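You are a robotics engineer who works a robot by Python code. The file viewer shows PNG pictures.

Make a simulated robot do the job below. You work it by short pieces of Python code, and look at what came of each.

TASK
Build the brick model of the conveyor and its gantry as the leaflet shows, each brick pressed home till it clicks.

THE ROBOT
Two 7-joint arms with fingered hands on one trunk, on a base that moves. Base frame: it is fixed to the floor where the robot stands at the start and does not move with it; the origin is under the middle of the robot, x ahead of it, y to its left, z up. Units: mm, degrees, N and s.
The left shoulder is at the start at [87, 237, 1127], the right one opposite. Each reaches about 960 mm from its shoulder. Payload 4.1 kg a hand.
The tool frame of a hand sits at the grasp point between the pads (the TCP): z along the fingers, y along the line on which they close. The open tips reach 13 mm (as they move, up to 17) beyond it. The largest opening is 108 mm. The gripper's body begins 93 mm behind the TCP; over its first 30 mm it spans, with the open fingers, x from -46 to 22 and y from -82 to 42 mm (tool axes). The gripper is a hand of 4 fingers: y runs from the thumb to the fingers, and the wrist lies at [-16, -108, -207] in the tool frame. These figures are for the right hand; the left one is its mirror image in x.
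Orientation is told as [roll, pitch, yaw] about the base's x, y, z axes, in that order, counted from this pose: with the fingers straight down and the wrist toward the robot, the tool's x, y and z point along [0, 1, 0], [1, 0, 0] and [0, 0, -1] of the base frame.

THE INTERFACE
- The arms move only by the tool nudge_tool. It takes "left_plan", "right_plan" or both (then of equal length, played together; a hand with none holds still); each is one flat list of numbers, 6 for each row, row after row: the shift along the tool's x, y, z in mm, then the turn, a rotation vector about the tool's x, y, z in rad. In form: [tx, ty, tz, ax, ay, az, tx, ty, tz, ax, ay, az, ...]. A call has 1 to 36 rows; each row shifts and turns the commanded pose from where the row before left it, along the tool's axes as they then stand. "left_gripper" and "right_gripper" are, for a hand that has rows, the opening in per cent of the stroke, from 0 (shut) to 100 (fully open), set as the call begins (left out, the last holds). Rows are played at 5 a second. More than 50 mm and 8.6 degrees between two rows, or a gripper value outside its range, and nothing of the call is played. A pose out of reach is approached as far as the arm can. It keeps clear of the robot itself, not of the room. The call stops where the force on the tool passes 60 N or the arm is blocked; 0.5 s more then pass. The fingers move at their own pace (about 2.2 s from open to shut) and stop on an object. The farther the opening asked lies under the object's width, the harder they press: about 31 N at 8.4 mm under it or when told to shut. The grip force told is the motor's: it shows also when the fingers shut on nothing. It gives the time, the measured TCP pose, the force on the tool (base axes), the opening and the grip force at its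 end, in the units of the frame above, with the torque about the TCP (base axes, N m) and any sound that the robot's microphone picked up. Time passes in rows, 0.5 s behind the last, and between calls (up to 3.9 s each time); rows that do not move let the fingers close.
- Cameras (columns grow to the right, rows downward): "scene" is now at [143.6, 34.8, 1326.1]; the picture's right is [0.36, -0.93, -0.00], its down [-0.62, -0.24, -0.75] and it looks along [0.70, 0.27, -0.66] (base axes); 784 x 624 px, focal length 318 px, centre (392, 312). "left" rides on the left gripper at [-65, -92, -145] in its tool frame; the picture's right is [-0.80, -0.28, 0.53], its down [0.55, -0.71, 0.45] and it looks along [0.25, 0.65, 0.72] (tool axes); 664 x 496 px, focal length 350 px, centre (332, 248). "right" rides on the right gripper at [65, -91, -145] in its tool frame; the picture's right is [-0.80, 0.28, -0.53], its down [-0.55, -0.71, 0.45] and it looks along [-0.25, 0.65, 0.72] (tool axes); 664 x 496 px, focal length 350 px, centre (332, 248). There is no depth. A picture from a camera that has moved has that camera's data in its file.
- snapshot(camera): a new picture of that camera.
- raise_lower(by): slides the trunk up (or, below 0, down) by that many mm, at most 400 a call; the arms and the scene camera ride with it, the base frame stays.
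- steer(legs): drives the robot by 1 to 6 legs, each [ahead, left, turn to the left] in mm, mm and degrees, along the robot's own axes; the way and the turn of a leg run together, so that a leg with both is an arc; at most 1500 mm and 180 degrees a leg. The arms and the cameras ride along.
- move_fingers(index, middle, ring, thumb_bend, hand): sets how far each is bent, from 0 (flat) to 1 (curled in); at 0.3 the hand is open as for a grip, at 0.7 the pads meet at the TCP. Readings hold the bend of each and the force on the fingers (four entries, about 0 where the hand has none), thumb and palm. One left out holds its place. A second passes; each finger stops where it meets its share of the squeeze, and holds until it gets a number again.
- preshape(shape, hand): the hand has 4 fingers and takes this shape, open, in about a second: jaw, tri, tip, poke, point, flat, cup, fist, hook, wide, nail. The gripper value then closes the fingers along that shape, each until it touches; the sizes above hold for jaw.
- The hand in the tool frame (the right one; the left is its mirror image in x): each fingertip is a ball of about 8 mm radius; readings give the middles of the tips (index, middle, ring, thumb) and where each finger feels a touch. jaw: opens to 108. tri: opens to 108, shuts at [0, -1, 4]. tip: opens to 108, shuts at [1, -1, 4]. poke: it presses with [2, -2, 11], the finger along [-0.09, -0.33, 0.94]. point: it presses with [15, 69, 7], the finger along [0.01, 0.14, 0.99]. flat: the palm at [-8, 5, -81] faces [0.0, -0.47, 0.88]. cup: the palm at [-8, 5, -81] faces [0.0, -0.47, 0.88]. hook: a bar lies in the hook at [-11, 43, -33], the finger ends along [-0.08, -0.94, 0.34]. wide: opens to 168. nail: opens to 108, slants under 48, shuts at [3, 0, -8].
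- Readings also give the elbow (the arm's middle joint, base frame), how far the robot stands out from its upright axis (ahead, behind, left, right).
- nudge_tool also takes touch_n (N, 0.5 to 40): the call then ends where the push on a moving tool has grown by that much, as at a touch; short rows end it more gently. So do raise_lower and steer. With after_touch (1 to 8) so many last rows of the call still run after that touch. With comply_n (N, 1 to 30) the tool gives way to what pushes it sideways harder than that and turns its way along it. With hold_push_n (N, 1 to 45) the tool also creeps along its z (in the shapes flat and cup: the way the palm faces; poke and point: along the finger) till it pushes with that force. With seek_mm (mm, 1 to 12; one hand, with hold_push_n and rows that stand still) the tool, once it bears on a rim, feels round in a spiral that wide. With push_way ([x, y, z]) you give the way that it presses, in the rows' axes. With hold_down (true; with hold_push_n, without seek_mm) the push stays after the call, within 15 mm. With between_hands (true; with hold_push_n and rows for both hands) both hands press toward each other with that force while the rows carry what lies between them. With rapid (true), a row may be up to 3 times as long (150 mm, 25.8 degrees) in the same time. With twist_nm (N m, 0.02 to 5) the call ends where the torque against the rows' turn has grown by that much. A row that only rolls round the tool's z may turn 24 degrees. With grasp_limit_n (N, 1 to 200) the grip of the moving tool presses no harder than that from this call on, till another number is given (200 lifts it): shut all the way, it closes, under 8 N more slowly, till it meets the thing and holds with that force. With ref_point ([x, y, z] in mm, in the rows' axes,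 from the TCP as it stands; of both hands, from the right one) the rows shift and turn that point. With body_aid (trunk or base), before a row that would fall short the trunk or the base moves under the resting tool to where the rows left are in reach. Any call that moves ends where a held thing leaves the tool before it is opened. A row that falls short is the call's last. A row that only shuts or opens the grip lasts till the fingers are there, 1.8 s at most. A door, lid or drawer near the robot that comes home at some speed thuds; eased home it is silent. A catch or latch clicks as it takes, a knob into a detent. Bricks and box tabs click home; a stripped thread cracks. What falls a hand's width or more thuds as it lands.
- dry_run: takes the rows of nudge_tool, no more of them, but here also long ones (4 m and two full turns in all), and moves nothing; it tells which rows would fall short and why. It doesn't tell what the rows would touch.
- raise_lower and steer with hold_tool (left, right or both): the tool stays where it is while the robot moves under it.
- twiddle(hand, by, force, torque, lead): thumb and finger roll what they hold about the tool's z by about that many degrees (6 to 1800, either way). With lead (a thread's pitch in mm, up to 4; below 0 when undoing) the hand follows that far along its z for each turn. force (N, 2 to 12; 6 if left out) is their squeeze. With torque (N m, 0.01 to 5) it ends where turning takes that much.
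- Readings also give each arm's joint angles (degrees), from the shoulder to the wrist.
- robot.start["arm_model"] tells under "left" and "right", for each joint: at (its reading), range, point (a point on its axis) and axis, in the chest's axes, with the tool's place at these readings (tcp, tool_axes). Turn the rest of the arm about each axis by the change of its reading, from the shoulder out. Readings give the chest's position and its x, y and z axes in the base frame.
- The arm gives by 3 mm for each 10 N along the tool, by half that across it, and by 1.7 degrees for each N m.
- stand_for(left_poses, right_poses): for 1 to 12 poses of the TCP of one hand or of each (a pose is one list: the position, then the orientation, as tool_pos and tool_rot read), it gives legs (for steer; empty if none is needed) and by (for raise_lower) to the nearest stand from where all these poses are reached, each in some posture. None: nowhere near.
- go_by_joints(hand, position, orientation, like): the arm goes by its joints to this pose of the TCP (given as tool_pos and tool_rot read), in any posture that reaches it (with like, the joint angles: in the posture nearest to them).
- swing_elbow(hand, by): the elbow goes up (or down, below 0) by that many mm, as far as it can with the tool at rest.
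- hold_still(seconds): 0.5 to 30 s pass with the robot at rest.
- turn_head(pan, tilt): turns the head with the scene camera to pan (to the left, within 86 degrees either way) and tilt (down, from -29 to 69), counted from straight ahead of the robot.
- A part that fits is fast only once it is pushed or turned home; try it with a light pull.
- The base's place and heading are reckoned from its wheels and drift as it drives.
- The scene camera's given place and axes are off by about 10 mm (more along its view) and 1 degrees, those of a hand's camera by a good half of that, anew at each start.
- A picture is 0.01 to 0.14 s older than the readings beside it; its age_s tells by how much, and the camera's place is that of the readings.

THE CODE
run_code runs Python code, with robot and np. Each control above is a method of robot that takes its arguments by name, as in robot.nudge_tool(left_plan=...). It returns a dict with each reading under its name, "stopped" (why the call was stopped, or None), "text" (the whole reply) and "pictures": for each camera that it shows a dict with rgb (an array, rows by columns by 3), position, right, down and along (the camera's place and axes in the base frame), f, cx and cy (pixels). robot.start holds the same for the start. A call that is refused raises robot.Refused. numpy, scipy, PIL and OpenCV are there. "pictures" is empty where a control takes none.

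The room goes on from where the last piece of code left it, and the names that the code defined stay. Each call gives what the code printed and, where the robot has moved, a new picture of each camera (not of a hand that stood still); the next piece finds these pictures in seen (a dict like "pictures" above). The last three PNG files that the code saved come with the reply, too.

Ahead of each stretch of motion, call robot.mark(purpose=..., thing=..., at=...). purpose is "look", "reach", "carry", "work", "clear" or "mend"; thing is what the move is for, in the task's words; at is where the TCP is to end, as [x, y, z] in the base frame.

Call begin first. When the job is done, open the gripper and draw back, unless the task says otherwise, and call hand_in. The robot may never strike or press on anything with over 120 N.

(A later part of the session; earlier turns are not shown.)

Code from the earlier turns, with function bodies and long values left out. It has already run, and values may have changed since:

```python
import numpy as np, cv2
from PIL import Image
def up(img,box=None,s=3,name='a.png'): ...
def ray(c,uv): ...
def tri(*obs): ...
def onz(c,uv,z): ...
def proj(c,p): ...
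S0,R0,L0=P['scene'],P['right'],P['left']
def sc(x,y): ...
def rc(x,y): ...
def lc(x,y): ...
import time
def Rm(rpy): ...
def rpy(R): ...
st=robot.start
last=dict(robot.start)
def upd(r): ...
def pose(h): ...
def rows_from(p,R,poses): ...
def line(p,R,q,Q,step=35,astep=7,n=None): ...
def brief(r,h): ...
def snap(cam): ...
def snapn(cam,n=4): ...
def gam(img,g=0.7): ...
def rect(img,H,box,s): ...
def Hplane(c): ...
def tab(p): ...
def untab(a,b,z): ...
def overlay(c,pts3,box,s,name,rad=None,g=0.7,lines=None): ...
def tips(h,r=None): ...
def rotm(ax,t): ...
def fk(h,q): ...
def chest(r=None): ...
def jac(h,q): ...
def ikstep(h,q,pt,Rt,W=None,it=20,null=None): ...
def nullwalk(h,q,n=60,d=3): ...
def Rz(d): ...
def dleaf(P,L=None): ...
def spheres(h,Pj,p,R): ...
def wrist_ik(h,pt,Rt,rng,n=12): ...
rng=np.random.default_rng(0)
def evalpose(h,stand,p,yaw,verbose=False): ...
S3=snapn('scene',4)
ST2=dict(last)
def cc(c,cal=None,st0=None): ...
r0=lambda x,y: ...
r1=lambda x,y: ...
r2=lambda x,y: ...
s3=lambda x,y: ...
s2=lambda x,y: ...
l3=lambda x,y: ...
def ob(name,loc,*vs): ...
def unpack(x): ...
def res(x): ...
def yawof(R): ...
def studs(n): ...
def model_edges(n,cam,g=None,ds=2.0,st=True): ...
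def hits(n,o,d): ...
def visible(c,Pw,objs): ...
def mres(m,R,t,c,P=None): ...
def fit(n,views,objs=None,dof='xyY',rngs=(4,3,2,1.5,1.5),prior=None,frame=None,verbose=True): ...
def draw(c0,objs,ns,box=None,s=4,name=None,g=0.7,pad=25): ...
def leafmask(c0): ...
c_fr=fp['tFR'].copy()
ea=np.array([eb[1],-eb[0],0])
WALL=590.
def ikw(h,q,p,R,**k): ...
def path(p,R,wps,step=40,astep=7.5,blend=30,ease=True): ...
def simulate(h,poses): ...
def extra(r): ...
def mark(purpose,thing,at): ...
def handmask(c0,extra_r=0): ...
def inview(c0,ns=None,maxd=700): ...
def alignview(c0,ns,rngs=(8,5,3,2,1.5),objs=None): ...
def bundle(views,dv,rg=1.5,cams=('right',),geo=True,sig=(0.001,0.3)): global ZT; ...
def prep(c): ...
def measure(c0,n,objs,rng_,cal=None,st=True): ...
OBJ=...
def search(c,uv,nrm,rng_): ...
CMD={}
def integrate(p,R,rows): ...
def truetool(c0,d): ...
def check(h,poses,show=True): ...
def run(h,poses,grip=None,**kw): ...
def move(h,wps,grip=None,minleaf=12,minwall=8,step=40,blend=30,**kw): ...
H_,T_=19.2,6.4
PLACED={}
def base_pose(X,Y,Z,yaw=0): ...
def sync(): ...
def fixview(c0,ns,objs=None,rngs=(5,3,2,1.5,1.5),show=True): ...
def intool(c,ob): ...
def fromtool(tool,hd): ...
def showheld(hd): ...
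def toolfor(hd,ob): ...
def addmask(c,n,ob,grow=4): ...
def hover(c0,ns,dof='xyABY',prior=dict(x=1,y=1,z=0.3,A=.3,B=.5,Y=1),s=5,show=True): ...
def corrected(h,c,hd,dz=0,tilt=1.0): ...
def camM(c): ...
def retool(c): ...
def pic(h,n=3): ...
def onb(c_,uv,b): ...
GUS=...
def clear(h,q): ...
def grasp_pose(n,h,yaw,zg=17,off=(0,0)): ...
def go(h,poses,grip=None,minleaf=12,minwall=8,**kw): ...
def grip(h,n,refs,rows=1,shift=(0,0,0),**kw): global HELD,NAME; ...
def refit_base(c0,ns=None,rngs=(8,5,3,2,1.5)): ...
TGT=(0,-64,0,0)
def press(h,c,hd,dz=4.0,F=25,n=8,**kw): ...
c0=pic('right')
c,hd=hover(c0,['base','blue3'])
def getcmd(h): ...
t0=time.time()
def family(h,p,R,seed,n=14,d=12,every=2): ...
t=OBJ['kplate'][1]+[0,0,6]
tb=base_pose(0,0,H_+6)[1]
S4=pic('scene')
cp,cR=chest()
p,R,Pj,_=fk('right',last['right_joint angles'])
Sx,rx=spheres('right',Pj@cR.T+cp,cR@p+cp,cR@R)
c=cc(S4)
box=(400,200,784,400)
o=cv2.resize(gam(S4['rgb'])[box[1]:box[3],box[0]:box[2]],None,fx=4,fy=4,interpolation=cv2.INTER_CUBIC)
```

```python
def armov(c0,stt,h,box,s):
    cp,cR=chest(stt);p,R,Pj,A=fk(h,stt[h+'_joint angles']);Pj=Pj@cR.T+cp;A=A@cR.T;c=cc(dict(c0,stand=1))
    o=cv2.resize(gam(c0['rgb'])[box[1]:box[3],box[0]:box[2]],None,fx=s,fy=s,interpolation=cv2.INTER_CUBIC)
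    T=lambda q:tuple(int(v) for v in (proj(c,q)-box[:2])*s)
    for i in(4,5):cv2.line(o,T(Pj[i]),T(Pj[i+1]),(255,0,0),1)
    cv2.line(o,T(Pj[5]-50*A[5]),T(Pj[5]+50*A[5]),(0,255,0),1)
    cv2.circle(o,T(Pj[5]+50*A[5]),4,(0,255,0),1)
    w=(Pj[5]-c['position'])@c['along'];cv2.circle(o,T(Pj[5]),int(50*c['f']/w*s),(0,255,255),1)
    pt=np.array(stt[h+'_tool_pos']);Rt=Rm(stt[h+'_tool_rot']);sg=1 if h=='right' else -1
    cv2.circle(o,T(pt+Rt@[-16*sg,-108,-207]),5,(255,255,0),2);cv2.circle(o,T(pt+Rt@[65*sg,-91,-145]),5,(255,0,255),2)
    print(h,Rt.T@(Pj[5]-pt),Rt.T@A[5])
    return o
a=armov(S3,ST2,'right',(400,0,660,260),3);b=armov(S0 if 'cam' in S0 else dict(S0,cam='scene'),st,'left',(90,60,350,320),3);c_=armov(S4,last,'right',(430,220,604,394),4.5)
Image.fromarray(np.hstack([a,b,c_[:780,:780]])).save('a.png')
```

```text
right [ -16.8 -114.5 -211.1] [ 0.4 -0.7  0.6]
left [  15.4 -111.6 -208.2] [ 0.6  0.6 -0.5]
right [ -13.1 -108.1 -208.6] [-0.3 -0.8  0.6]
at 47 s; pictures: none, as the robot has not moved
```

View /workdir/runs/start0/a.png

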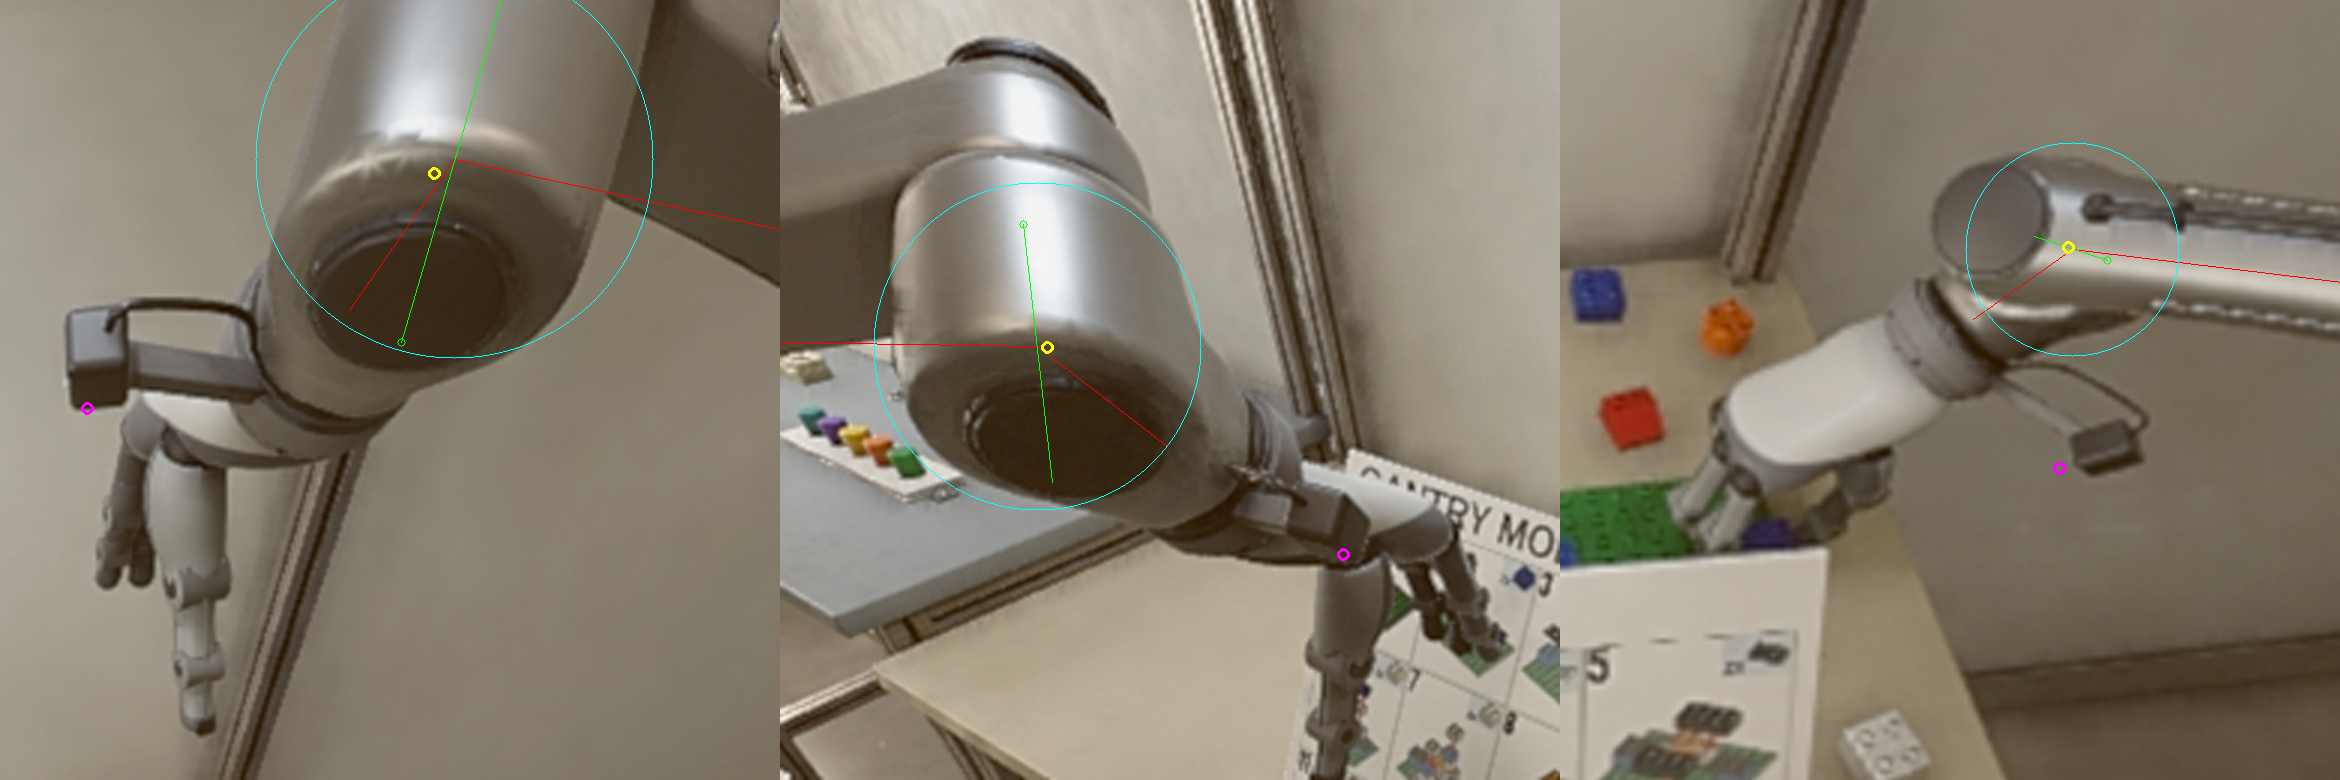

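```python
def spheres(h,Pj,p,R,A):
    s=1 if h=='right' else -1;P=[];r=[];a6=-s*A[5]
    for t in np.linspace(0,1,6):P.append(Pj[1]+(Pj[3]-Pj[1])*t);r.append(66)           #0-5
    P.append((Pj[3]+Pj[4])/2);r.append(60);P.append(Pj[4]);r.append(54)                    #6,7
    for t in np.linspace(0.2,1,5):P.append(Pj[4]+(Pj[5]-Pj[4])*t+a6*(25+45*t));r.append(48-6*t)   #8-12
    for t in(-15,15,45):P.append(Pj[5]+a6*t);r.append(45)                                 #13-15
    P.append(Pj[6]);r.append(42)                                                           #16
    for x,y,z,rr in [(-14,-45,-115,36),(-12,5,-90,36),(68,-100,-155,24),(0,-40,-60,22),(-5,22,-45,28)]:  #17-21
        P.append(p+R@np.array([s*x,y,z]));r.append(rr)
    return np.array(P),np.array(r)
VSHIFT=np.zeros(3)
def chest(r=None):
    r=r or last
    return np.array(r['chest position'])+VSHIFT,np.array(r['chest axes']).T
def clear(h,q):
    cp,cR=chest();p,R,Pj,A=fk(h,q);S,r=spheres(h,Pj@cR.T+cp,cR@p+cp,cR@R,A@cR.T)
    dl=np.minimum(dleaf(S),np.linalg.norm(S[:,None]-GUS[None],axis=2).min(1))-r;dw=WALL-(S-c_fr)@ea-r
    return dl.min(),int(dl.argmin()),dw.min(),cR@p+cp,cR@Pj[3]+cp
print(tab(np.r_[last['robot x, y, heading'][:2],0]),[tab(onz(cc(S4),(410,517),z)) for z in (200,300,400)])
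def survey(h,p,yaw,seeds=None):
    R=Rm([0,0,yaw]);best=None
    for k in range(12):
        seed=[rng.uniform(50,100),rng.uniform(0,70),rng.uniform(-120,-60),rng.uniform(50,110),rng.uniform(30,130),rng.uniform(-90,-20),rng.uniform(-140,140)]
        q,ok=ikw(h,seed,p,R,it=60)
        if ok and q[5]<5:best=q;break
    if best is None:print('   no ik');return
    F=[(qq,clear(h,qq)) for qq in nullwalk(h,best,n=12,d=12)];F.sort(key=lambda x:x[1][4][2])
    print('   ',' '.join('%d:%.0f(%d)'%(c_[4][2],c_[0],c_[1]) for qq,c_ in F[::max(1,len(F)//7)]),'| q',F[len(F)*2//3][0].round(),'wall %.0f'%F[len(F)*2//3][1][2])
VSHIFT=ea*100
ty=lambda n,z:OBJ[n][1]+[0,0,z]
for nm,h,p,y in [('kplate','right',ty('kplate',4),177.3),('place','right',base_pose(0,0,24)[1],170),('wplate','right',ty('wplate',4),33.6),('wplate','right',ty('wplate',4),213.6),('place','right',base_pose(0,0,30)[1],-10),
  ('greyA','right',ty('greyA',17),-3.5),('greyB','right',ty('greyB',17),39.5),('whiteD','right',ty('whiteD',17),73.7),('black','right',ty('black',17),88.7),('black','right',ty('black',17),-1.3),('red','right',ty('red',17),22.6),('green','right',ty('green',17),66),('whiteA','right',ty('whiteA',17),52),('whiteB','right',ty('whiteB',17),79),('whiteC','right',ty('whiteC',17),94),('yplate','right',ty('yplate',4),-9),
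  ('grey22','left',ty('grey22',17),-116),('yellow','left',ty('yellow',17),-90),('place','left',base_pose(-48,-64,17)[1],-100),('place','left',base_pose(48,64,17)[1],-55)]:
    print(nm,h,y);survey(h,p,y)
VSHIFT=np.zeros(3)
```

```text
[-229.9  396.8    0. ] [array([ 34.5, 268.6, 200. ]), array([ 24.7, 276.8, 300. ]), array([ 14.9, 285. , 400. ])]
kplate right 177.3
    1049:-28(4) 1068:-13(4) 1091:9(4) 1115:32(4) 1141:56(4) 1167:79(4) 1192:80(21) 1215:80(21) 1236:80(21) 1253:80(21) 1268:80(21) 1278:80(21) 1286:80(21) | q [  83.    4. -108.   71.  129.  -70. -122.] wall 110
place right 170
    1086:95(8) 1142:116(9) 1198:119(21) 1250:119(21) 1296:119(21) 1332:119(21) 1354:119(21) | q [  84.   42. -120.  100.  125.  -60. -132.] wall 101
wplate right 33.6
    940:-59(6) 950:4(6) 962:19(8) 998:44(8) 1070:71(9) 1139:91(10) 1194:112(10) 1233:135(19) 1262:135(19) | q [ 51.  49. -90. 101.  25. -31.  52.] wall 86
wplate right 213.6
    1117:40(4) 1138:60(4) 1161:79(4) 1183:97(4) 1204:114(4) 1224:129(4) 1241:143(4) 1255:153(3) 1266:159(3) | q [  81.   14. -116.   65.  113.  -83. -165.] wall -9
place right -10
    1024:-22(12) 1075:-18(12) 1125:-6(12) 1170:4(15) 1212:9(14) 1252:11(13) 1290:9(13) | q [  57.   63. -116.  127.   -5.  -65.  120.] wall 213
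greyA right -3.5
    963:-52(6) 967:-50(6) 975:-65(5) 1006:-33(5) 1054:-24(4) 1112:30(4) 1176:60(10) 1239:67(11) 1292:71(11) | q [  72.   10. -109.   92.   27.  -70.  117.] wall 126
greyB right 39.5
    984:-48(6) 989:-66(5) 1014:-34(5) 1055:-24(4) 1108:25(4) 1163:75(4) 1213:97(9) 1252:106(19) | q [  70.    8. -104.   81.   28.  -40.   74.] wall 135
whiteD right 73.7
    1048:-28(5) 1052:-26(4) 1066:-44(5) 1087:6(4) 1146:63(4) 1205:113(4) 1242:143(4) | q [ 70.  16. -90.  62. 105. -34. -39.] wall 0
black right 88.7
    1127:30(5) 1132:27(5) 1144:52(4) 1164:55(5) 1176:67(5) 1183:75(5) 1185:87(4) 1189:85(5) 1194:92(4) | q [ 75. -16. -84.   9. 127. -56. -80.] wall 6
black right -1.3
    1028:-53(5) 1032:-53(5) 1052:-30(5) 1087:2(4) 1133:45(4) 1184:90(4) 1232:114(9) 1271:119(9) | q [  75.    0. -109.   66.   38.  -55.  105.] wall 39
red right 22.6
    1089:-39(5) 1090:-32(5) 1095:-21(5) 1102:-6(5) 1113:10(5) 1127:28(5) 1142:46(5) 1159:63(4) 1176:77(4) 1193:91(4) 1208:103(4) 1221:110(8) 1232:112(8) | q [  76.  -10. -111.   46.   51.  -33.   74.] wall 24
green right 66
    976:-53(6) 981:-56(5) 1008:-40(5) 1052:-27(4) 1105:22(4) 1158:44(12) 1202:51(19) 1233:51(19) 1253:51(19) 1266:51(19) | q [  81.    2. -119.   84.   25.  -21.   75.] wall 210
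whiteA right 52
    1125:42(21) 1189:42(21) 1226:42(21) 1244:42(21) 1254:42(21) 1260:42(21) 1266:42(21) 1276:42(21) 1285:42(21) | q [-12.  88. -68. 126. -47.  -7.  72.] wall 488
whiteB right 79
    1106:38(18) 1176:38(18) 1223:38(18) 1249:38(18) 1259:38(18) 1268:38(18) 1272:38(18) 1275:38(18) 1275:38(18) | q [  47.   80. -116.  132.   22.  -10.    4.] wall 362
whiteC right 94
    962:109(18) 1036:109(18) 1128:109(18) 1204:109(18) 1256:109(18) 1296:109(18) 1329:109(18) 1346:109(18) | q [  54.   81. -103.  124.  108.  -27.  -80.] wall 294
yplate right -9
    935:-50(7) 944:-56(6) 959:-45(8) 1014:0(9) 1098:39(8) 1190:60(10) 1274:72(11) | q [  63.   28. -107.  104.   16.  -72.  117.] wall 126
grey22 left -116
    960:94(18) 1033:94(18) 1122:94(18) 1196:94(18) 1249:94(18) 1292:94(18) 1328:94(18) 1341:94(18) | q [  51.   79. -100.  128.   94.  -26.  -66.] wall 297
yellow left -90
    1094:20(18) 1158:20(18) 1199:20(18) 1224:20(18) 1240:20(18) 1251:20(18) 1260:20(18) 1273:21(18) | q [  41.   80. -117.  127.  -33.  -10.   62.] wall 424
place left -100
    989:-54(7) 1011:-64(5) 1075:-9(4) 1158:28(10) 1221:45(12) 1248:46(19) 1255:46(19) 1256:46(19) | q [  87.   -6. -123.   79.   29.  -11.   72.] wall 223
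place left -55
    956:-46(6) 960:-56(6) 983:-43(5) 1025:-16(4) 1080:14(4) 1141:57(9) 1201:62(19) 1253:62(19) 1294:62(19) 1323:62(19) | q [  80.   11. -119.   94.   18.  -42.  104.] wall 168
at 47 s; pictures: none, as the robot has not moved
```

```python
def release(h,what,up_=40,grip=44,wait=3,then=None,z0=None,**kw):
    p,R=getcmd(h);CMD[h]=(p,R);pm=pose(h)[0];q=np.array([p[0],p[1],max(p[2],pm[2]+0.8) if z0 is None else z0])
    wps=[(q+[0,0,up_],R)]+(then or [])
    mark('clear',what,q+[0,0,up_])
    return go(h,[(q,R)]*wait+path(q,R,wps,step=30,blend=15),grip=grip,**kw)
r=release('right','second blue 2x2 brick (step 2)',70)
Ra=pic('right')
mark('reach','black 2x10 plate (step 3)',OBJ['kplate'][1])
r=upd(robot.steer(legs=[[100,0,0]]));print(r['stopped'],r['robot x, y, heading'],r['chest position']);brief(r,'right')
CMD['right']=getcmd('right');CMD['left']=getcmd('left');print(CMD['right'][0],CMD['left'][0])
r=upd(robot.preshape(shape='nail',hand='right'));print(r['right_fingertips'],r['right_bend'],r['right_grip_width'])
Rb=pic('right');S5=pic('scene')
draw(Ra,OBJ,['base','blue3','blue4'],box=(100,120,500,496),s=3,name='a.png')
draw(Rb,OBJ,inview(Rb),box=(0,0,664,496),s=2,name='b.png')
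```

```text
rows 7 ik True leaf 147 (row 0, part 11) wall 194 end elbow [ 392. -261. 1251.] q [ 53.  68. -71. 100. 114. -50. -66.] | short: None
t 49.3 stop: None | right pos [691.0, -60.0, 895.1] rot [0.0, 0.1, 80.6] F [-1.0, 0.5, -0.3] T [0.02, -0.02, 0.02] w 48.3 gf 0.0
   real clear [154.  18. 197.] elbow [390.7, -264.6, 1255.6] q [52.4, 68.8, -71.1, 101.3, 112.9, -49.2, -65.0]
None [297.0, 308.9, -10.9] [304.2, 311.8, 1305.6]
t 51.0 stop: None | right pos [790.0, -82.4, 893.8] rot [0.1, 0.1, 80.2] F [-0.2, 0.4, 0.0] T [0.0, 0.0, 0.0] w 48.3 gf 0.0
[788.2 -81.2 894. ] [ 876.5  706.  1207.5]
[[-0.4, 60.9, 2.8], [-9.2, -4.6, -47.0], [-27.4, -7.6, -60.5], [-7.5, -61.3, 1.2]] [0.3, 0.91, 0.95, 0.32] 103.8
at 52 s; pictures: scene, right, left, a.png, b.png
```

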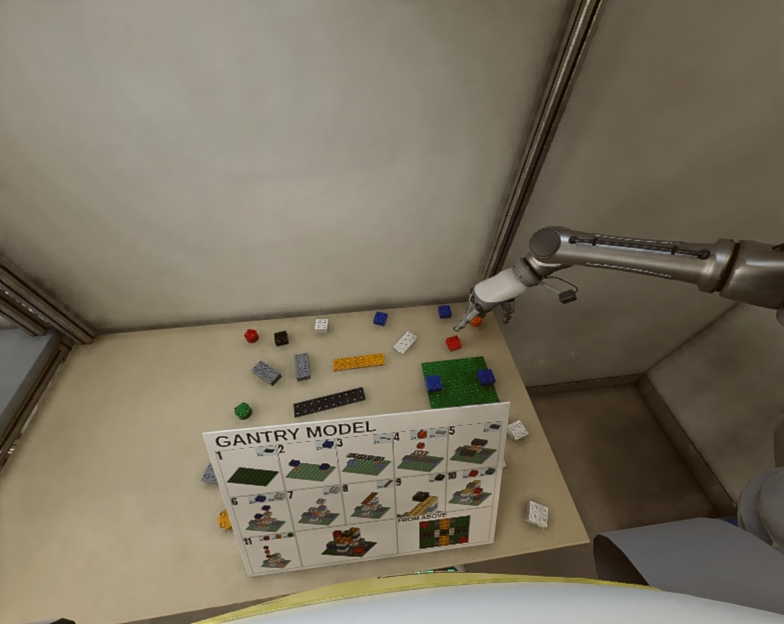

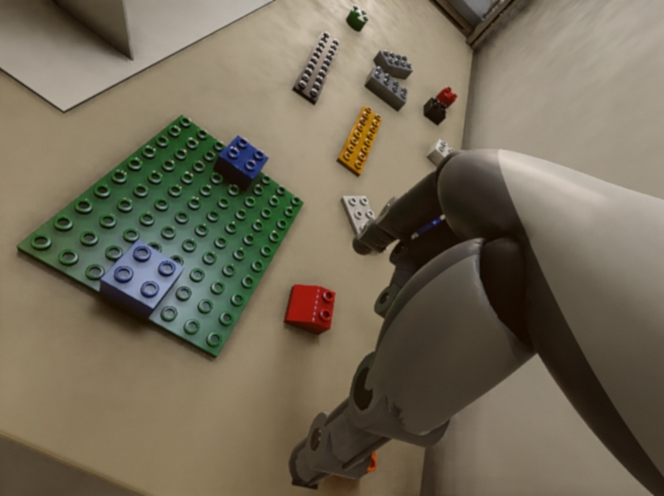

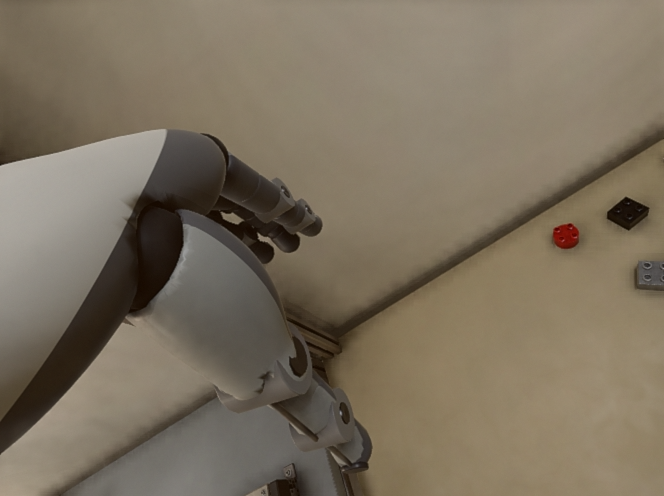

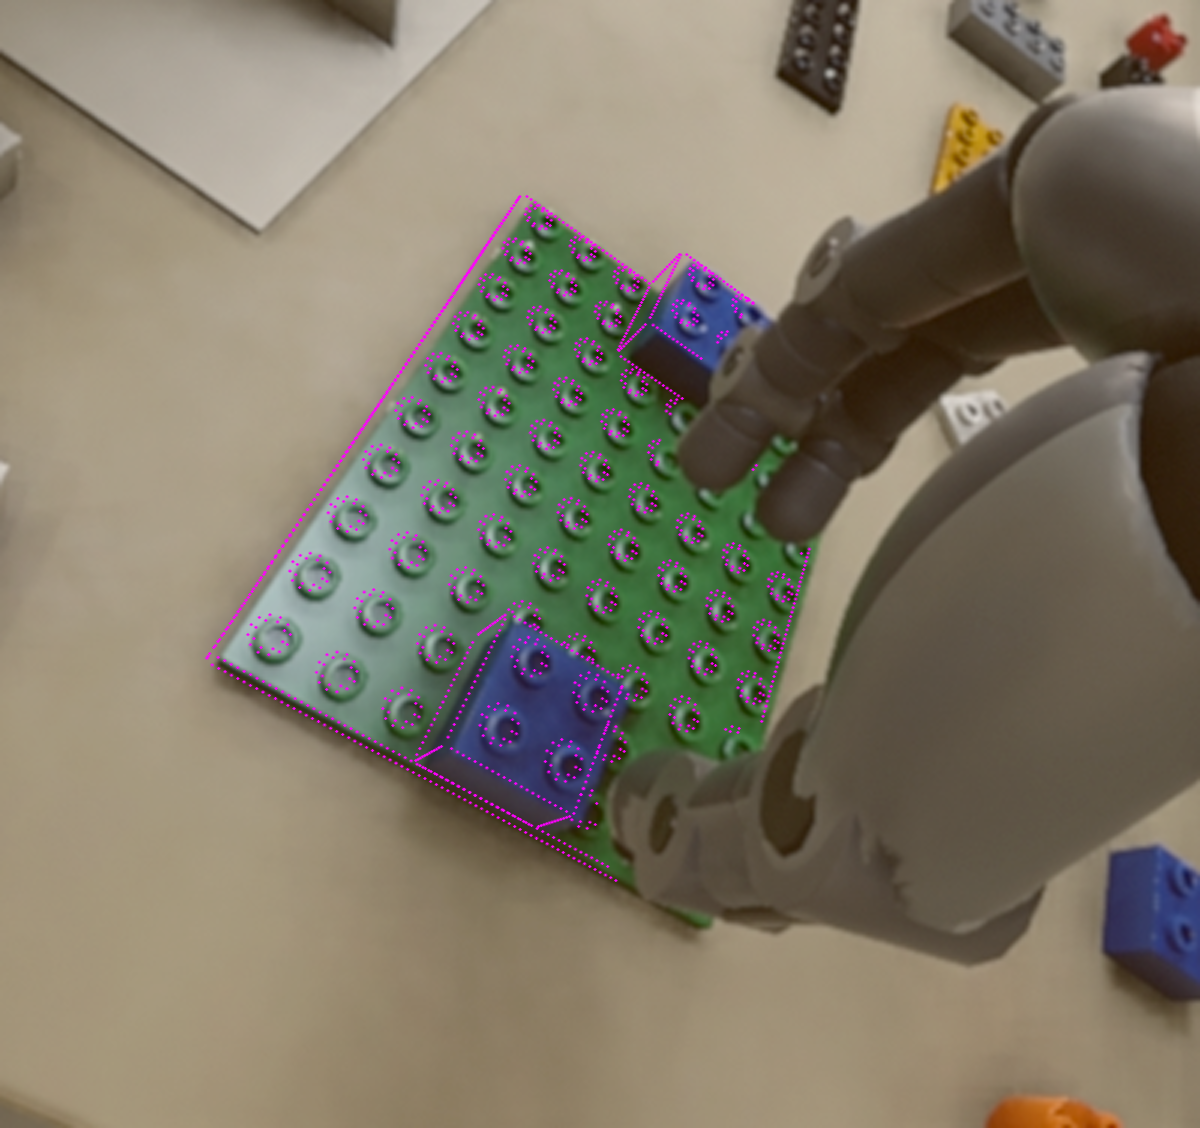

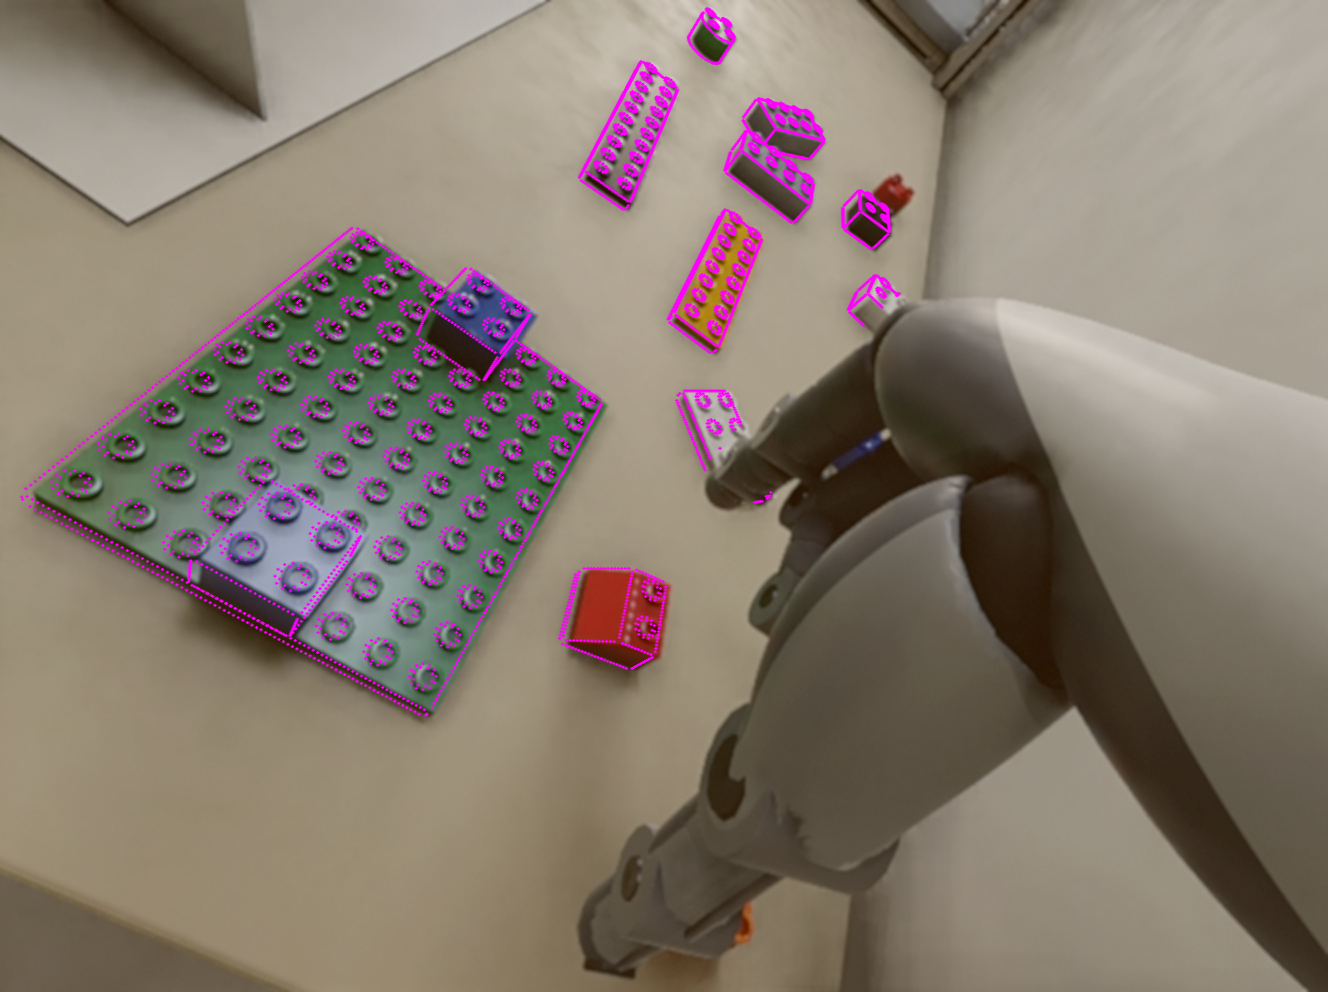

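```python
refit_base(Rb)
t=OBJ['kplate'][1];Rg=Rm([0,0,yawof(OBJ['kplate'][0])+180]);tg=t+[0,0,55]
poses=path(*CMD['right'],[(tg+[0,-30,30],Rm([0,0,170])),(tg,Rg)],step=40,blend=25)
for o in simulate('right',poses):print(o[0],round(o[1]),o[2],round(o[3]),tab(o[5]).round(),o[6].round())
check('right',poses)
```

```text
base moved [3.05, 0.28, 0.0] turn -0.46 now [704.3  -0.3 801.8] -10.37
True 226 10 90 [ 179. -155. 1248.] [ 53.  67. -71. 101. 113. -51. -66.]
True 214 10 85 [ 193. -143. 1242.] [ 54.  64. -72. 102. 112. -54. -69.]
True 203 10 80 [ 207. -130. 1236.] [ 56.  61. -73. 102. 112. -57. -71.]
True 188 21 76 [ 222. -114. 1230.] [ 57.  58. -73. 103. 111. -60. -74.]
True 173 21 73 [ 237.  -96. 1225.] [ 58.  55. -74. 103. 111. -62. -76.]
True 160 21 71 [ 252.  -76. 1219.] [ 60.  51. -75. 102. 110. -65. -78.]
True 152 21 70 [ 267.  -53. 1214.] [ 61.  47. -76. 102. 110. -68. -81.]
True 147 21 71 [ 281.  -28. 1210.] [ 63.  43. -77. 101. 109. -71. -83.]
True 146 21 73 [ 294.   -1. 1206.] [ 64.  39. -78. 100. 109. -74. -86.]
True 140 3 76 [ 305.   28. 1202.] [ 66.  34. -79.  98. 109. -76. -89.]
True 129 4 82 [ 314.   60. 1200.] [ 67.  30. -79.  96. 109. -79. -92.]
True 118 4 89 [ 320.   93. 1197.] [ 69.  25. -80.  93. 109. -82. -95.]
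True 110 4 97 [ 324.  127. 1196.] [ 70.  20. -81.  90. 109. -85. -99.]
True 98 4 105 [ 321.  166. 1186.] [  70.   14.  -82.   85.  107.  -87. -104.]
True 90 21 109 [ 317.  187. 1179.] [  70.   11.  -83.   81.  106.  -88. -107.]
rows 15 ik True leaf 90 (row 14, part 21) wall 70 end elbow [ 697.   30. 1179.] q [  70.   11.  -83.   81.  106.  -88. -107.] | short: None
at 52 s; pictures: scene
```

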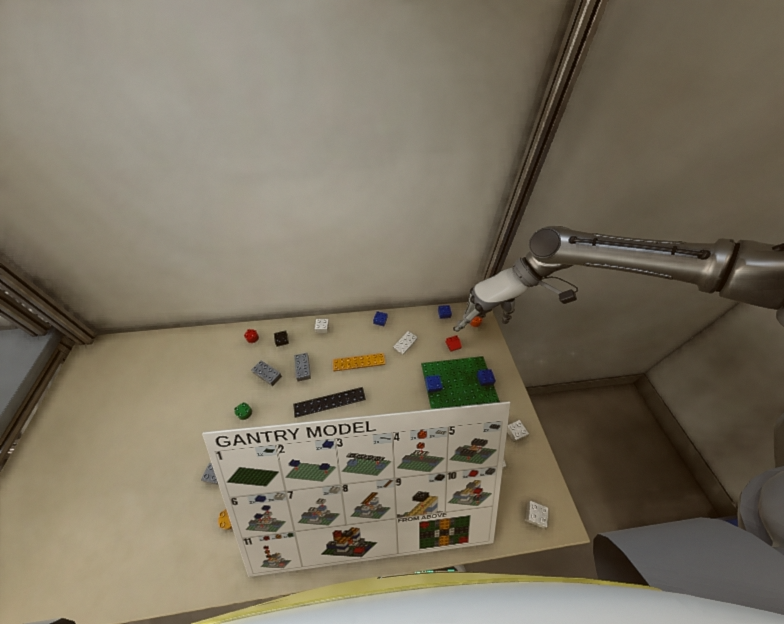

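```python
mark('reach','black 2x10 plate (step 3)',tg)
r=go('right',poses,grip=41);print(r['right_fingertips'],r['right_bend'])
c0=pic('right');Rc_=c0
c=fixview(c0,inview(c0,['kplate','yplate','greyA','greyB','green','grey22']))
fit('kplate',[c0],objs=dict(OBJ))
draw(c0,OBJ,inview(c0),box=(100,100,520,496),s=3,name='a.png')
```

```text
rows 15 ik True leaf 90 (row 14, part 21) wall 70 end elbow [ 697.   30. 1179.] q [  70.   11.  -83.   81.  106.  -88. -107.] | short: None
t 55.4 stop: None | right pos [748.3, 297.6, 854.1] rot [0.4, -0.2, 177.3] F [0.3, 1.1, -1.3] T [-0.03, -0.04, 0.04] w 43.9 gf 0.1
   real clear [ 88.  21. 113.] elbow [698.1, 23.9, 1174.9] q [69.2, 11.4, -83.0, 83.0, 105.4, -88.4, -106.1]
[[1.0, 29.2, -7.1], [-10.4, -3.8, -50.0], [-27.4, -7.6, -60.5], [-0.7, -29.9, -8.0]] [0.6, 0.93, 0.95, 0.3]
view: tool by picture [748.45, 296.93, 854.12] [0.22, -0.66, 177.29] - meas [-0.69, -0.45, 0.36] - cmd [-0.57, -3.46, -2.65]
kplate moved {'x': 1.32, 'y': 0.32, 'Y': -0.12} at [750.34, 300.71, 801.77] yaw -2.8 inl 0.70 n 387
at 55 s; pictures: scene, right, a.png
```

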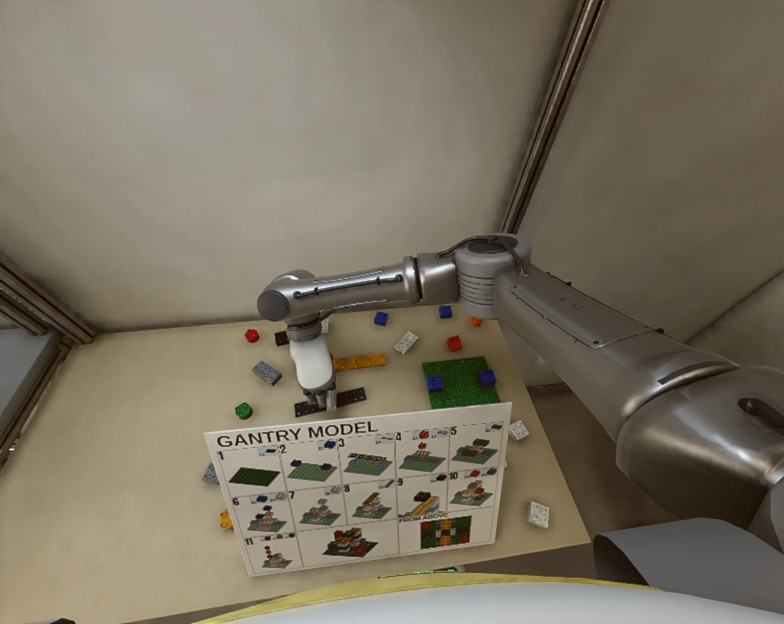

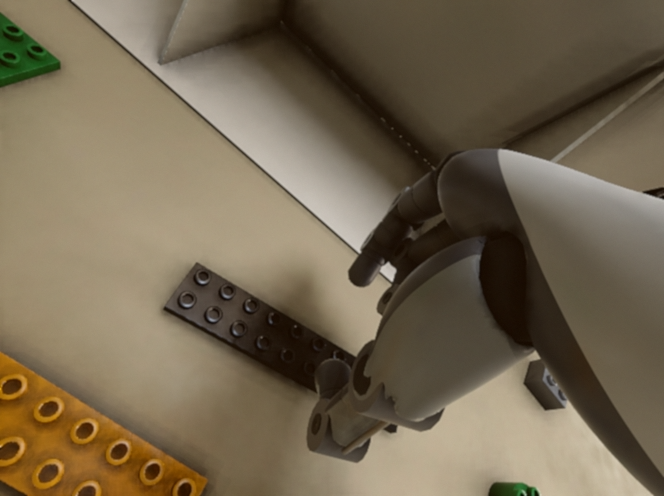

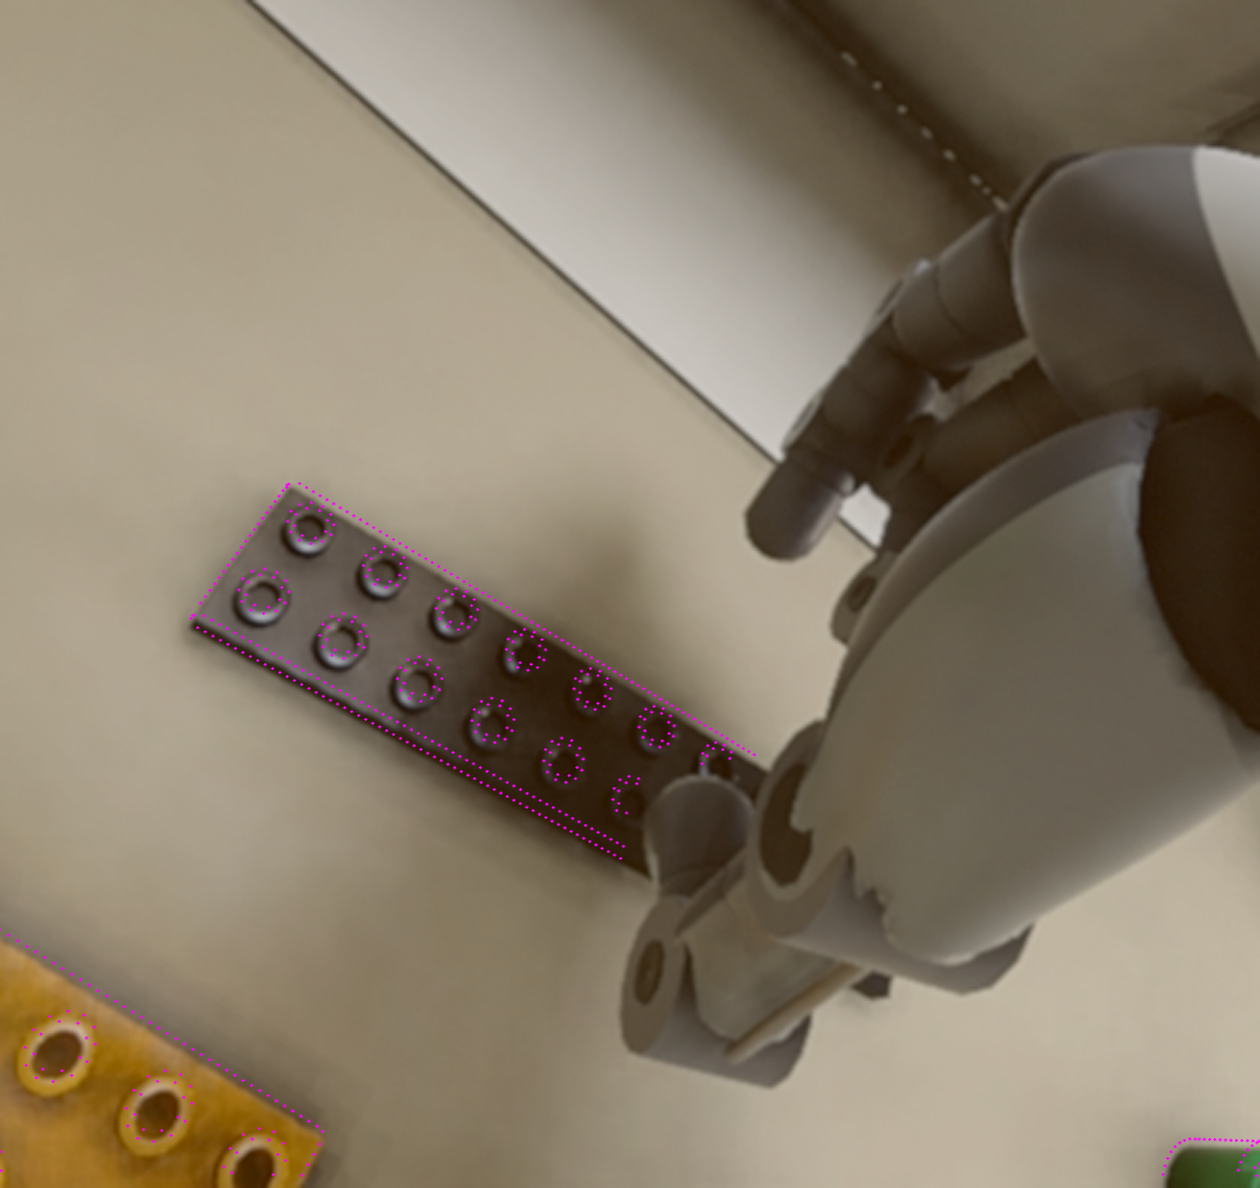

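```python
fit('kplate',[c0])
def offs(c0):return c0['cmd'][0]-(c0['tool'][0]+c0['meas'][0])/2
t=OBJ['kplate'][1];Rg=Rm([0,0,yawof(OBJ['kplate'][0])+180]);tg=t+offs(c0)+[0,0,5];print(offs(c0))
mark('reach','black 2x10 plate (step 3)',t)
r=move('right',[(tg,Rg)],step=20)
c1=pic('right');o=dict(OBJ);fit('kplate',[c1],objs=o);showheld(intool(c1,o['kplate']))
draw(c1,o,['kplate'],box=(100,160,460,460),s=4,name='a.png')
```

```text
kplate moved {'x': 1.32, 'y': 0.32, 'Y': -0.12} at [750.34, 300.71, 801.77] yaw -2.8 inl 0.70 n 387
[0.3 2.9 2.8]
rows 4 ik True leaf 66 (row 3, part 4) wall 108 end elbow [ 686.   50. 1151.] q [  66.    7.  -85.   75.  103.  -87. -111.] | short: None
t 56.5 stop: None | right pos [749.6, 301.5, 807.5] rot [0.4, -0.1, 177.3] F [-0.1, -1.0, 0.9] T [-0.03, -0.01, 0.01] w 43.9 gf 0.0
   real clear [ 67.   4. 112.] elbow [684.7, 44.3, 1154.6] q [66.5, 7.7, -85.6, 75.5, 102.9, -86.6, -110.6]
kplate moved {'x': -0.96, 'y': 0.65, 'Y': 0.1} at [749.38, 301.36, 801.77] yaw -2.7 inl 0.63 n 357
held at [0.74, 1.06, 6.86] turn z,y,x [-89.98, -0.29, 0.1]
at 57 s; pictures: scene, right, a.png
```

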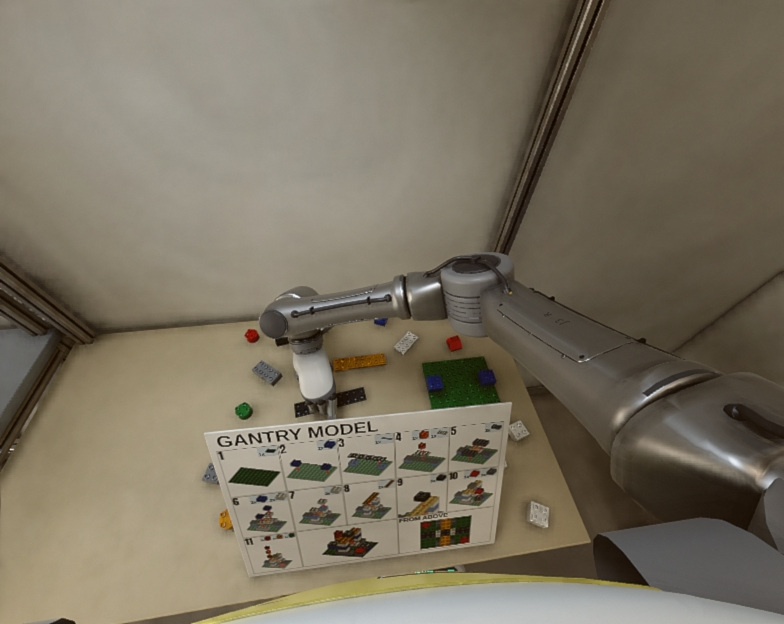

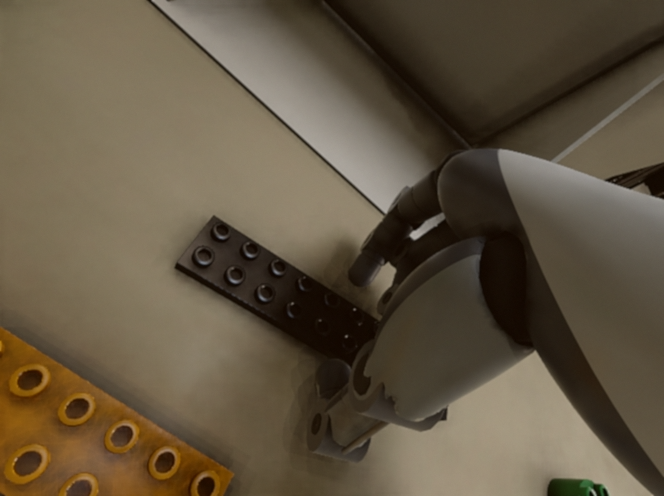

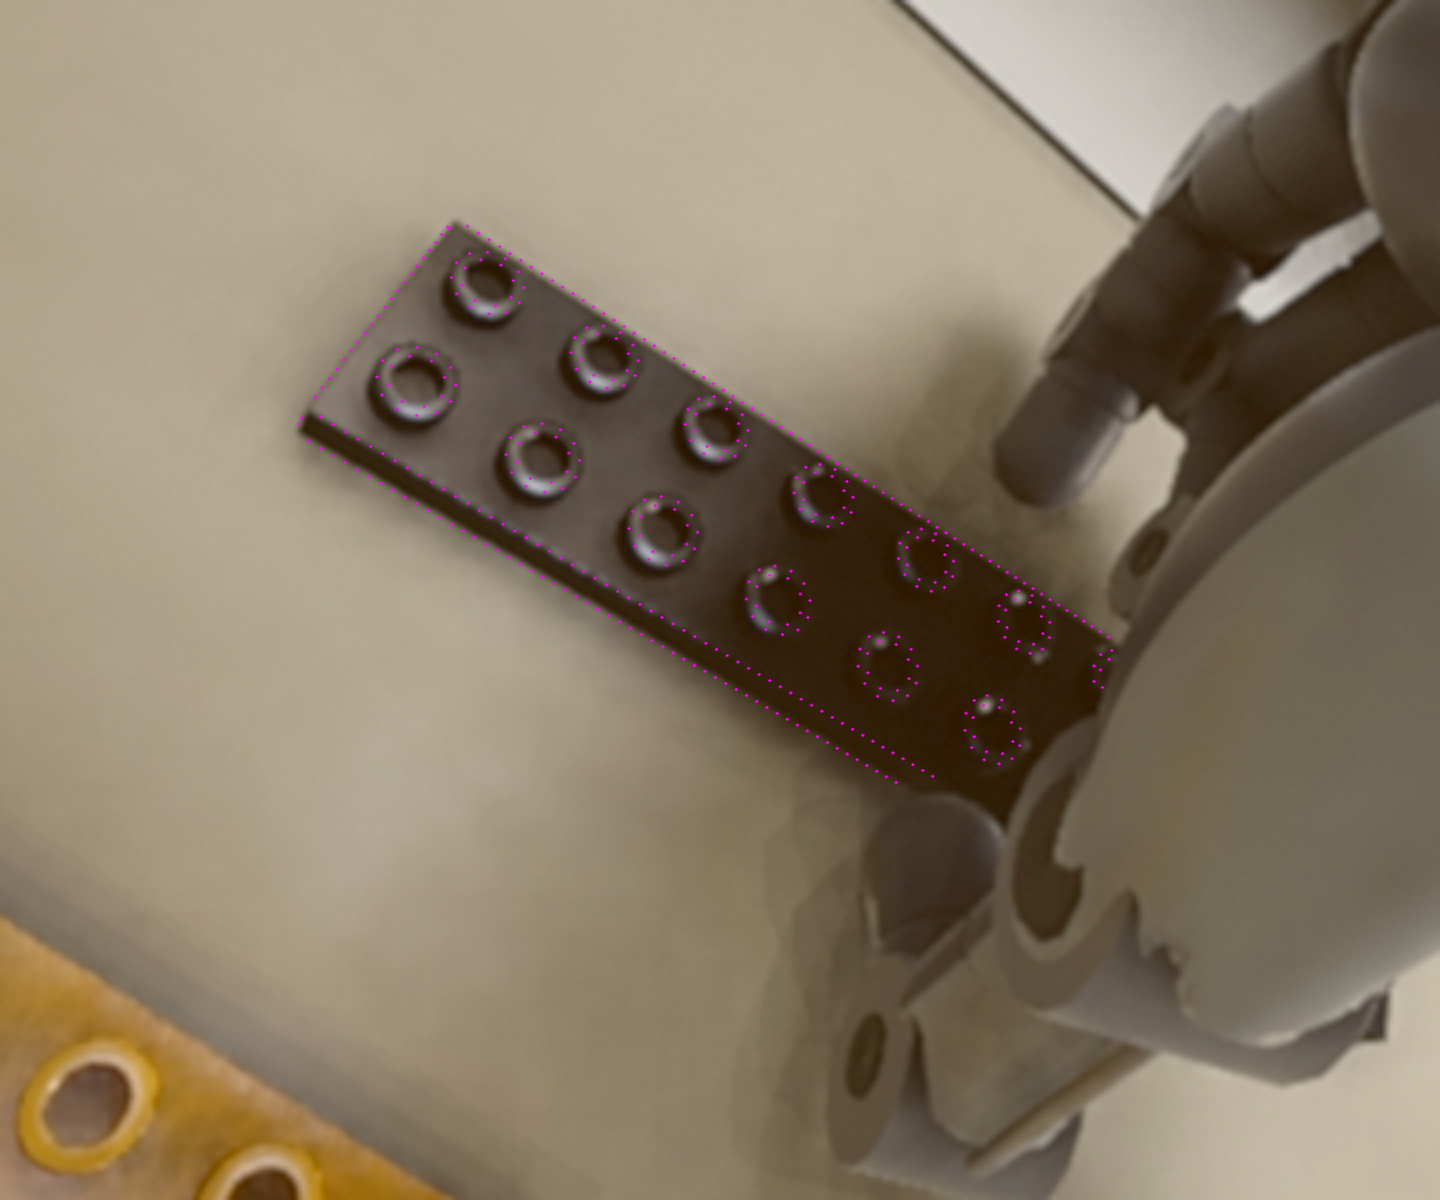

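```python
p,R=CMD['right']
r=run('right',[(p,R)]*5,hold_push_n=3);print(r['right_fingertips'])
CMD['right']=getcmd('right');p,R=CMD['right'];print('cmd',p)
r=run('right',[(p,R)]*8,grip=0,hold_push_n=3,grasp_limit_n=6);print(r['right_fingertips'],r['right_finger forces'])
CMD['right']=getcmd('right');print('cmd',CMD['right'][0])
c2=pic('right');o=dict(OBJ);fit('kplate',[c2],objs=o,dof='xyzABY',prior=dict(z=.3,A=.5));showheld(intool(c2,o['kplate']))
draw(c2,o,['kplate'],box=(100,160,460,460),s=4,name='a.png',g=0.55)
```

```text
t 57.8 stop: None | right pos [750.1, 301.9, 802.2] rot [0.2, -0.2, 177.1] F [0.5, 0.0, 0.5] T [0.0, 0.0, -0.02] w 43.9 gf 0.0
   extra: {'left_mean force': [0.0, -0.03, -0.19], 'right_mean force': [0.11, 0.05, -0.04]}
[[1.0, 29.2, -7.1], [-10.4, -3.8, -50.0], [-27.4, -7.6, -60.5], [-0.7, -29.9, -8.0]]
cmd [750.6 301.6 804. ]
t 60.8 stop: None | right pos [750.4, 302.2, 802.3] rot [0.2, -0.2, 177.1] F [0.4, -0.4, 2.6] T [0.01, 0.02, -0.04] w 24.4 gf 6.5
   extra: {'left_mean force': [-0.11, -0.07, 0.13], 'right_mean force': [0.47, -0.5, 2.76], 'right_touch': [[-1.1, 15.6, -2.0], None, None, [-4.9, -15.9, -1.2]]}
[[1.7, 20.5, -8.2], [-9.7, -2.9, -62.8], [-26.7, -4.8, -71.4], [-0.1, -21.3, -8.9]] [6.0, 0.0, 0.1, 0.0, 6.4, 0.0]
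cmd [750.6 301.9 802. ]
kplate moved {'x': 1.14, 'y': -1.69, 'z': 0.75, 'A': 0.07, 'B': -1.06, 'Y': -0.02} at [751.54, 299.02, 802.52] yaw -2.8 inl 0.62 n 300
held at [0.96, -0.61, 0.63] turn z,y,x [-90.02, -0.39, 1.08]
at 61 s; pictures: scene, right, a.png
```

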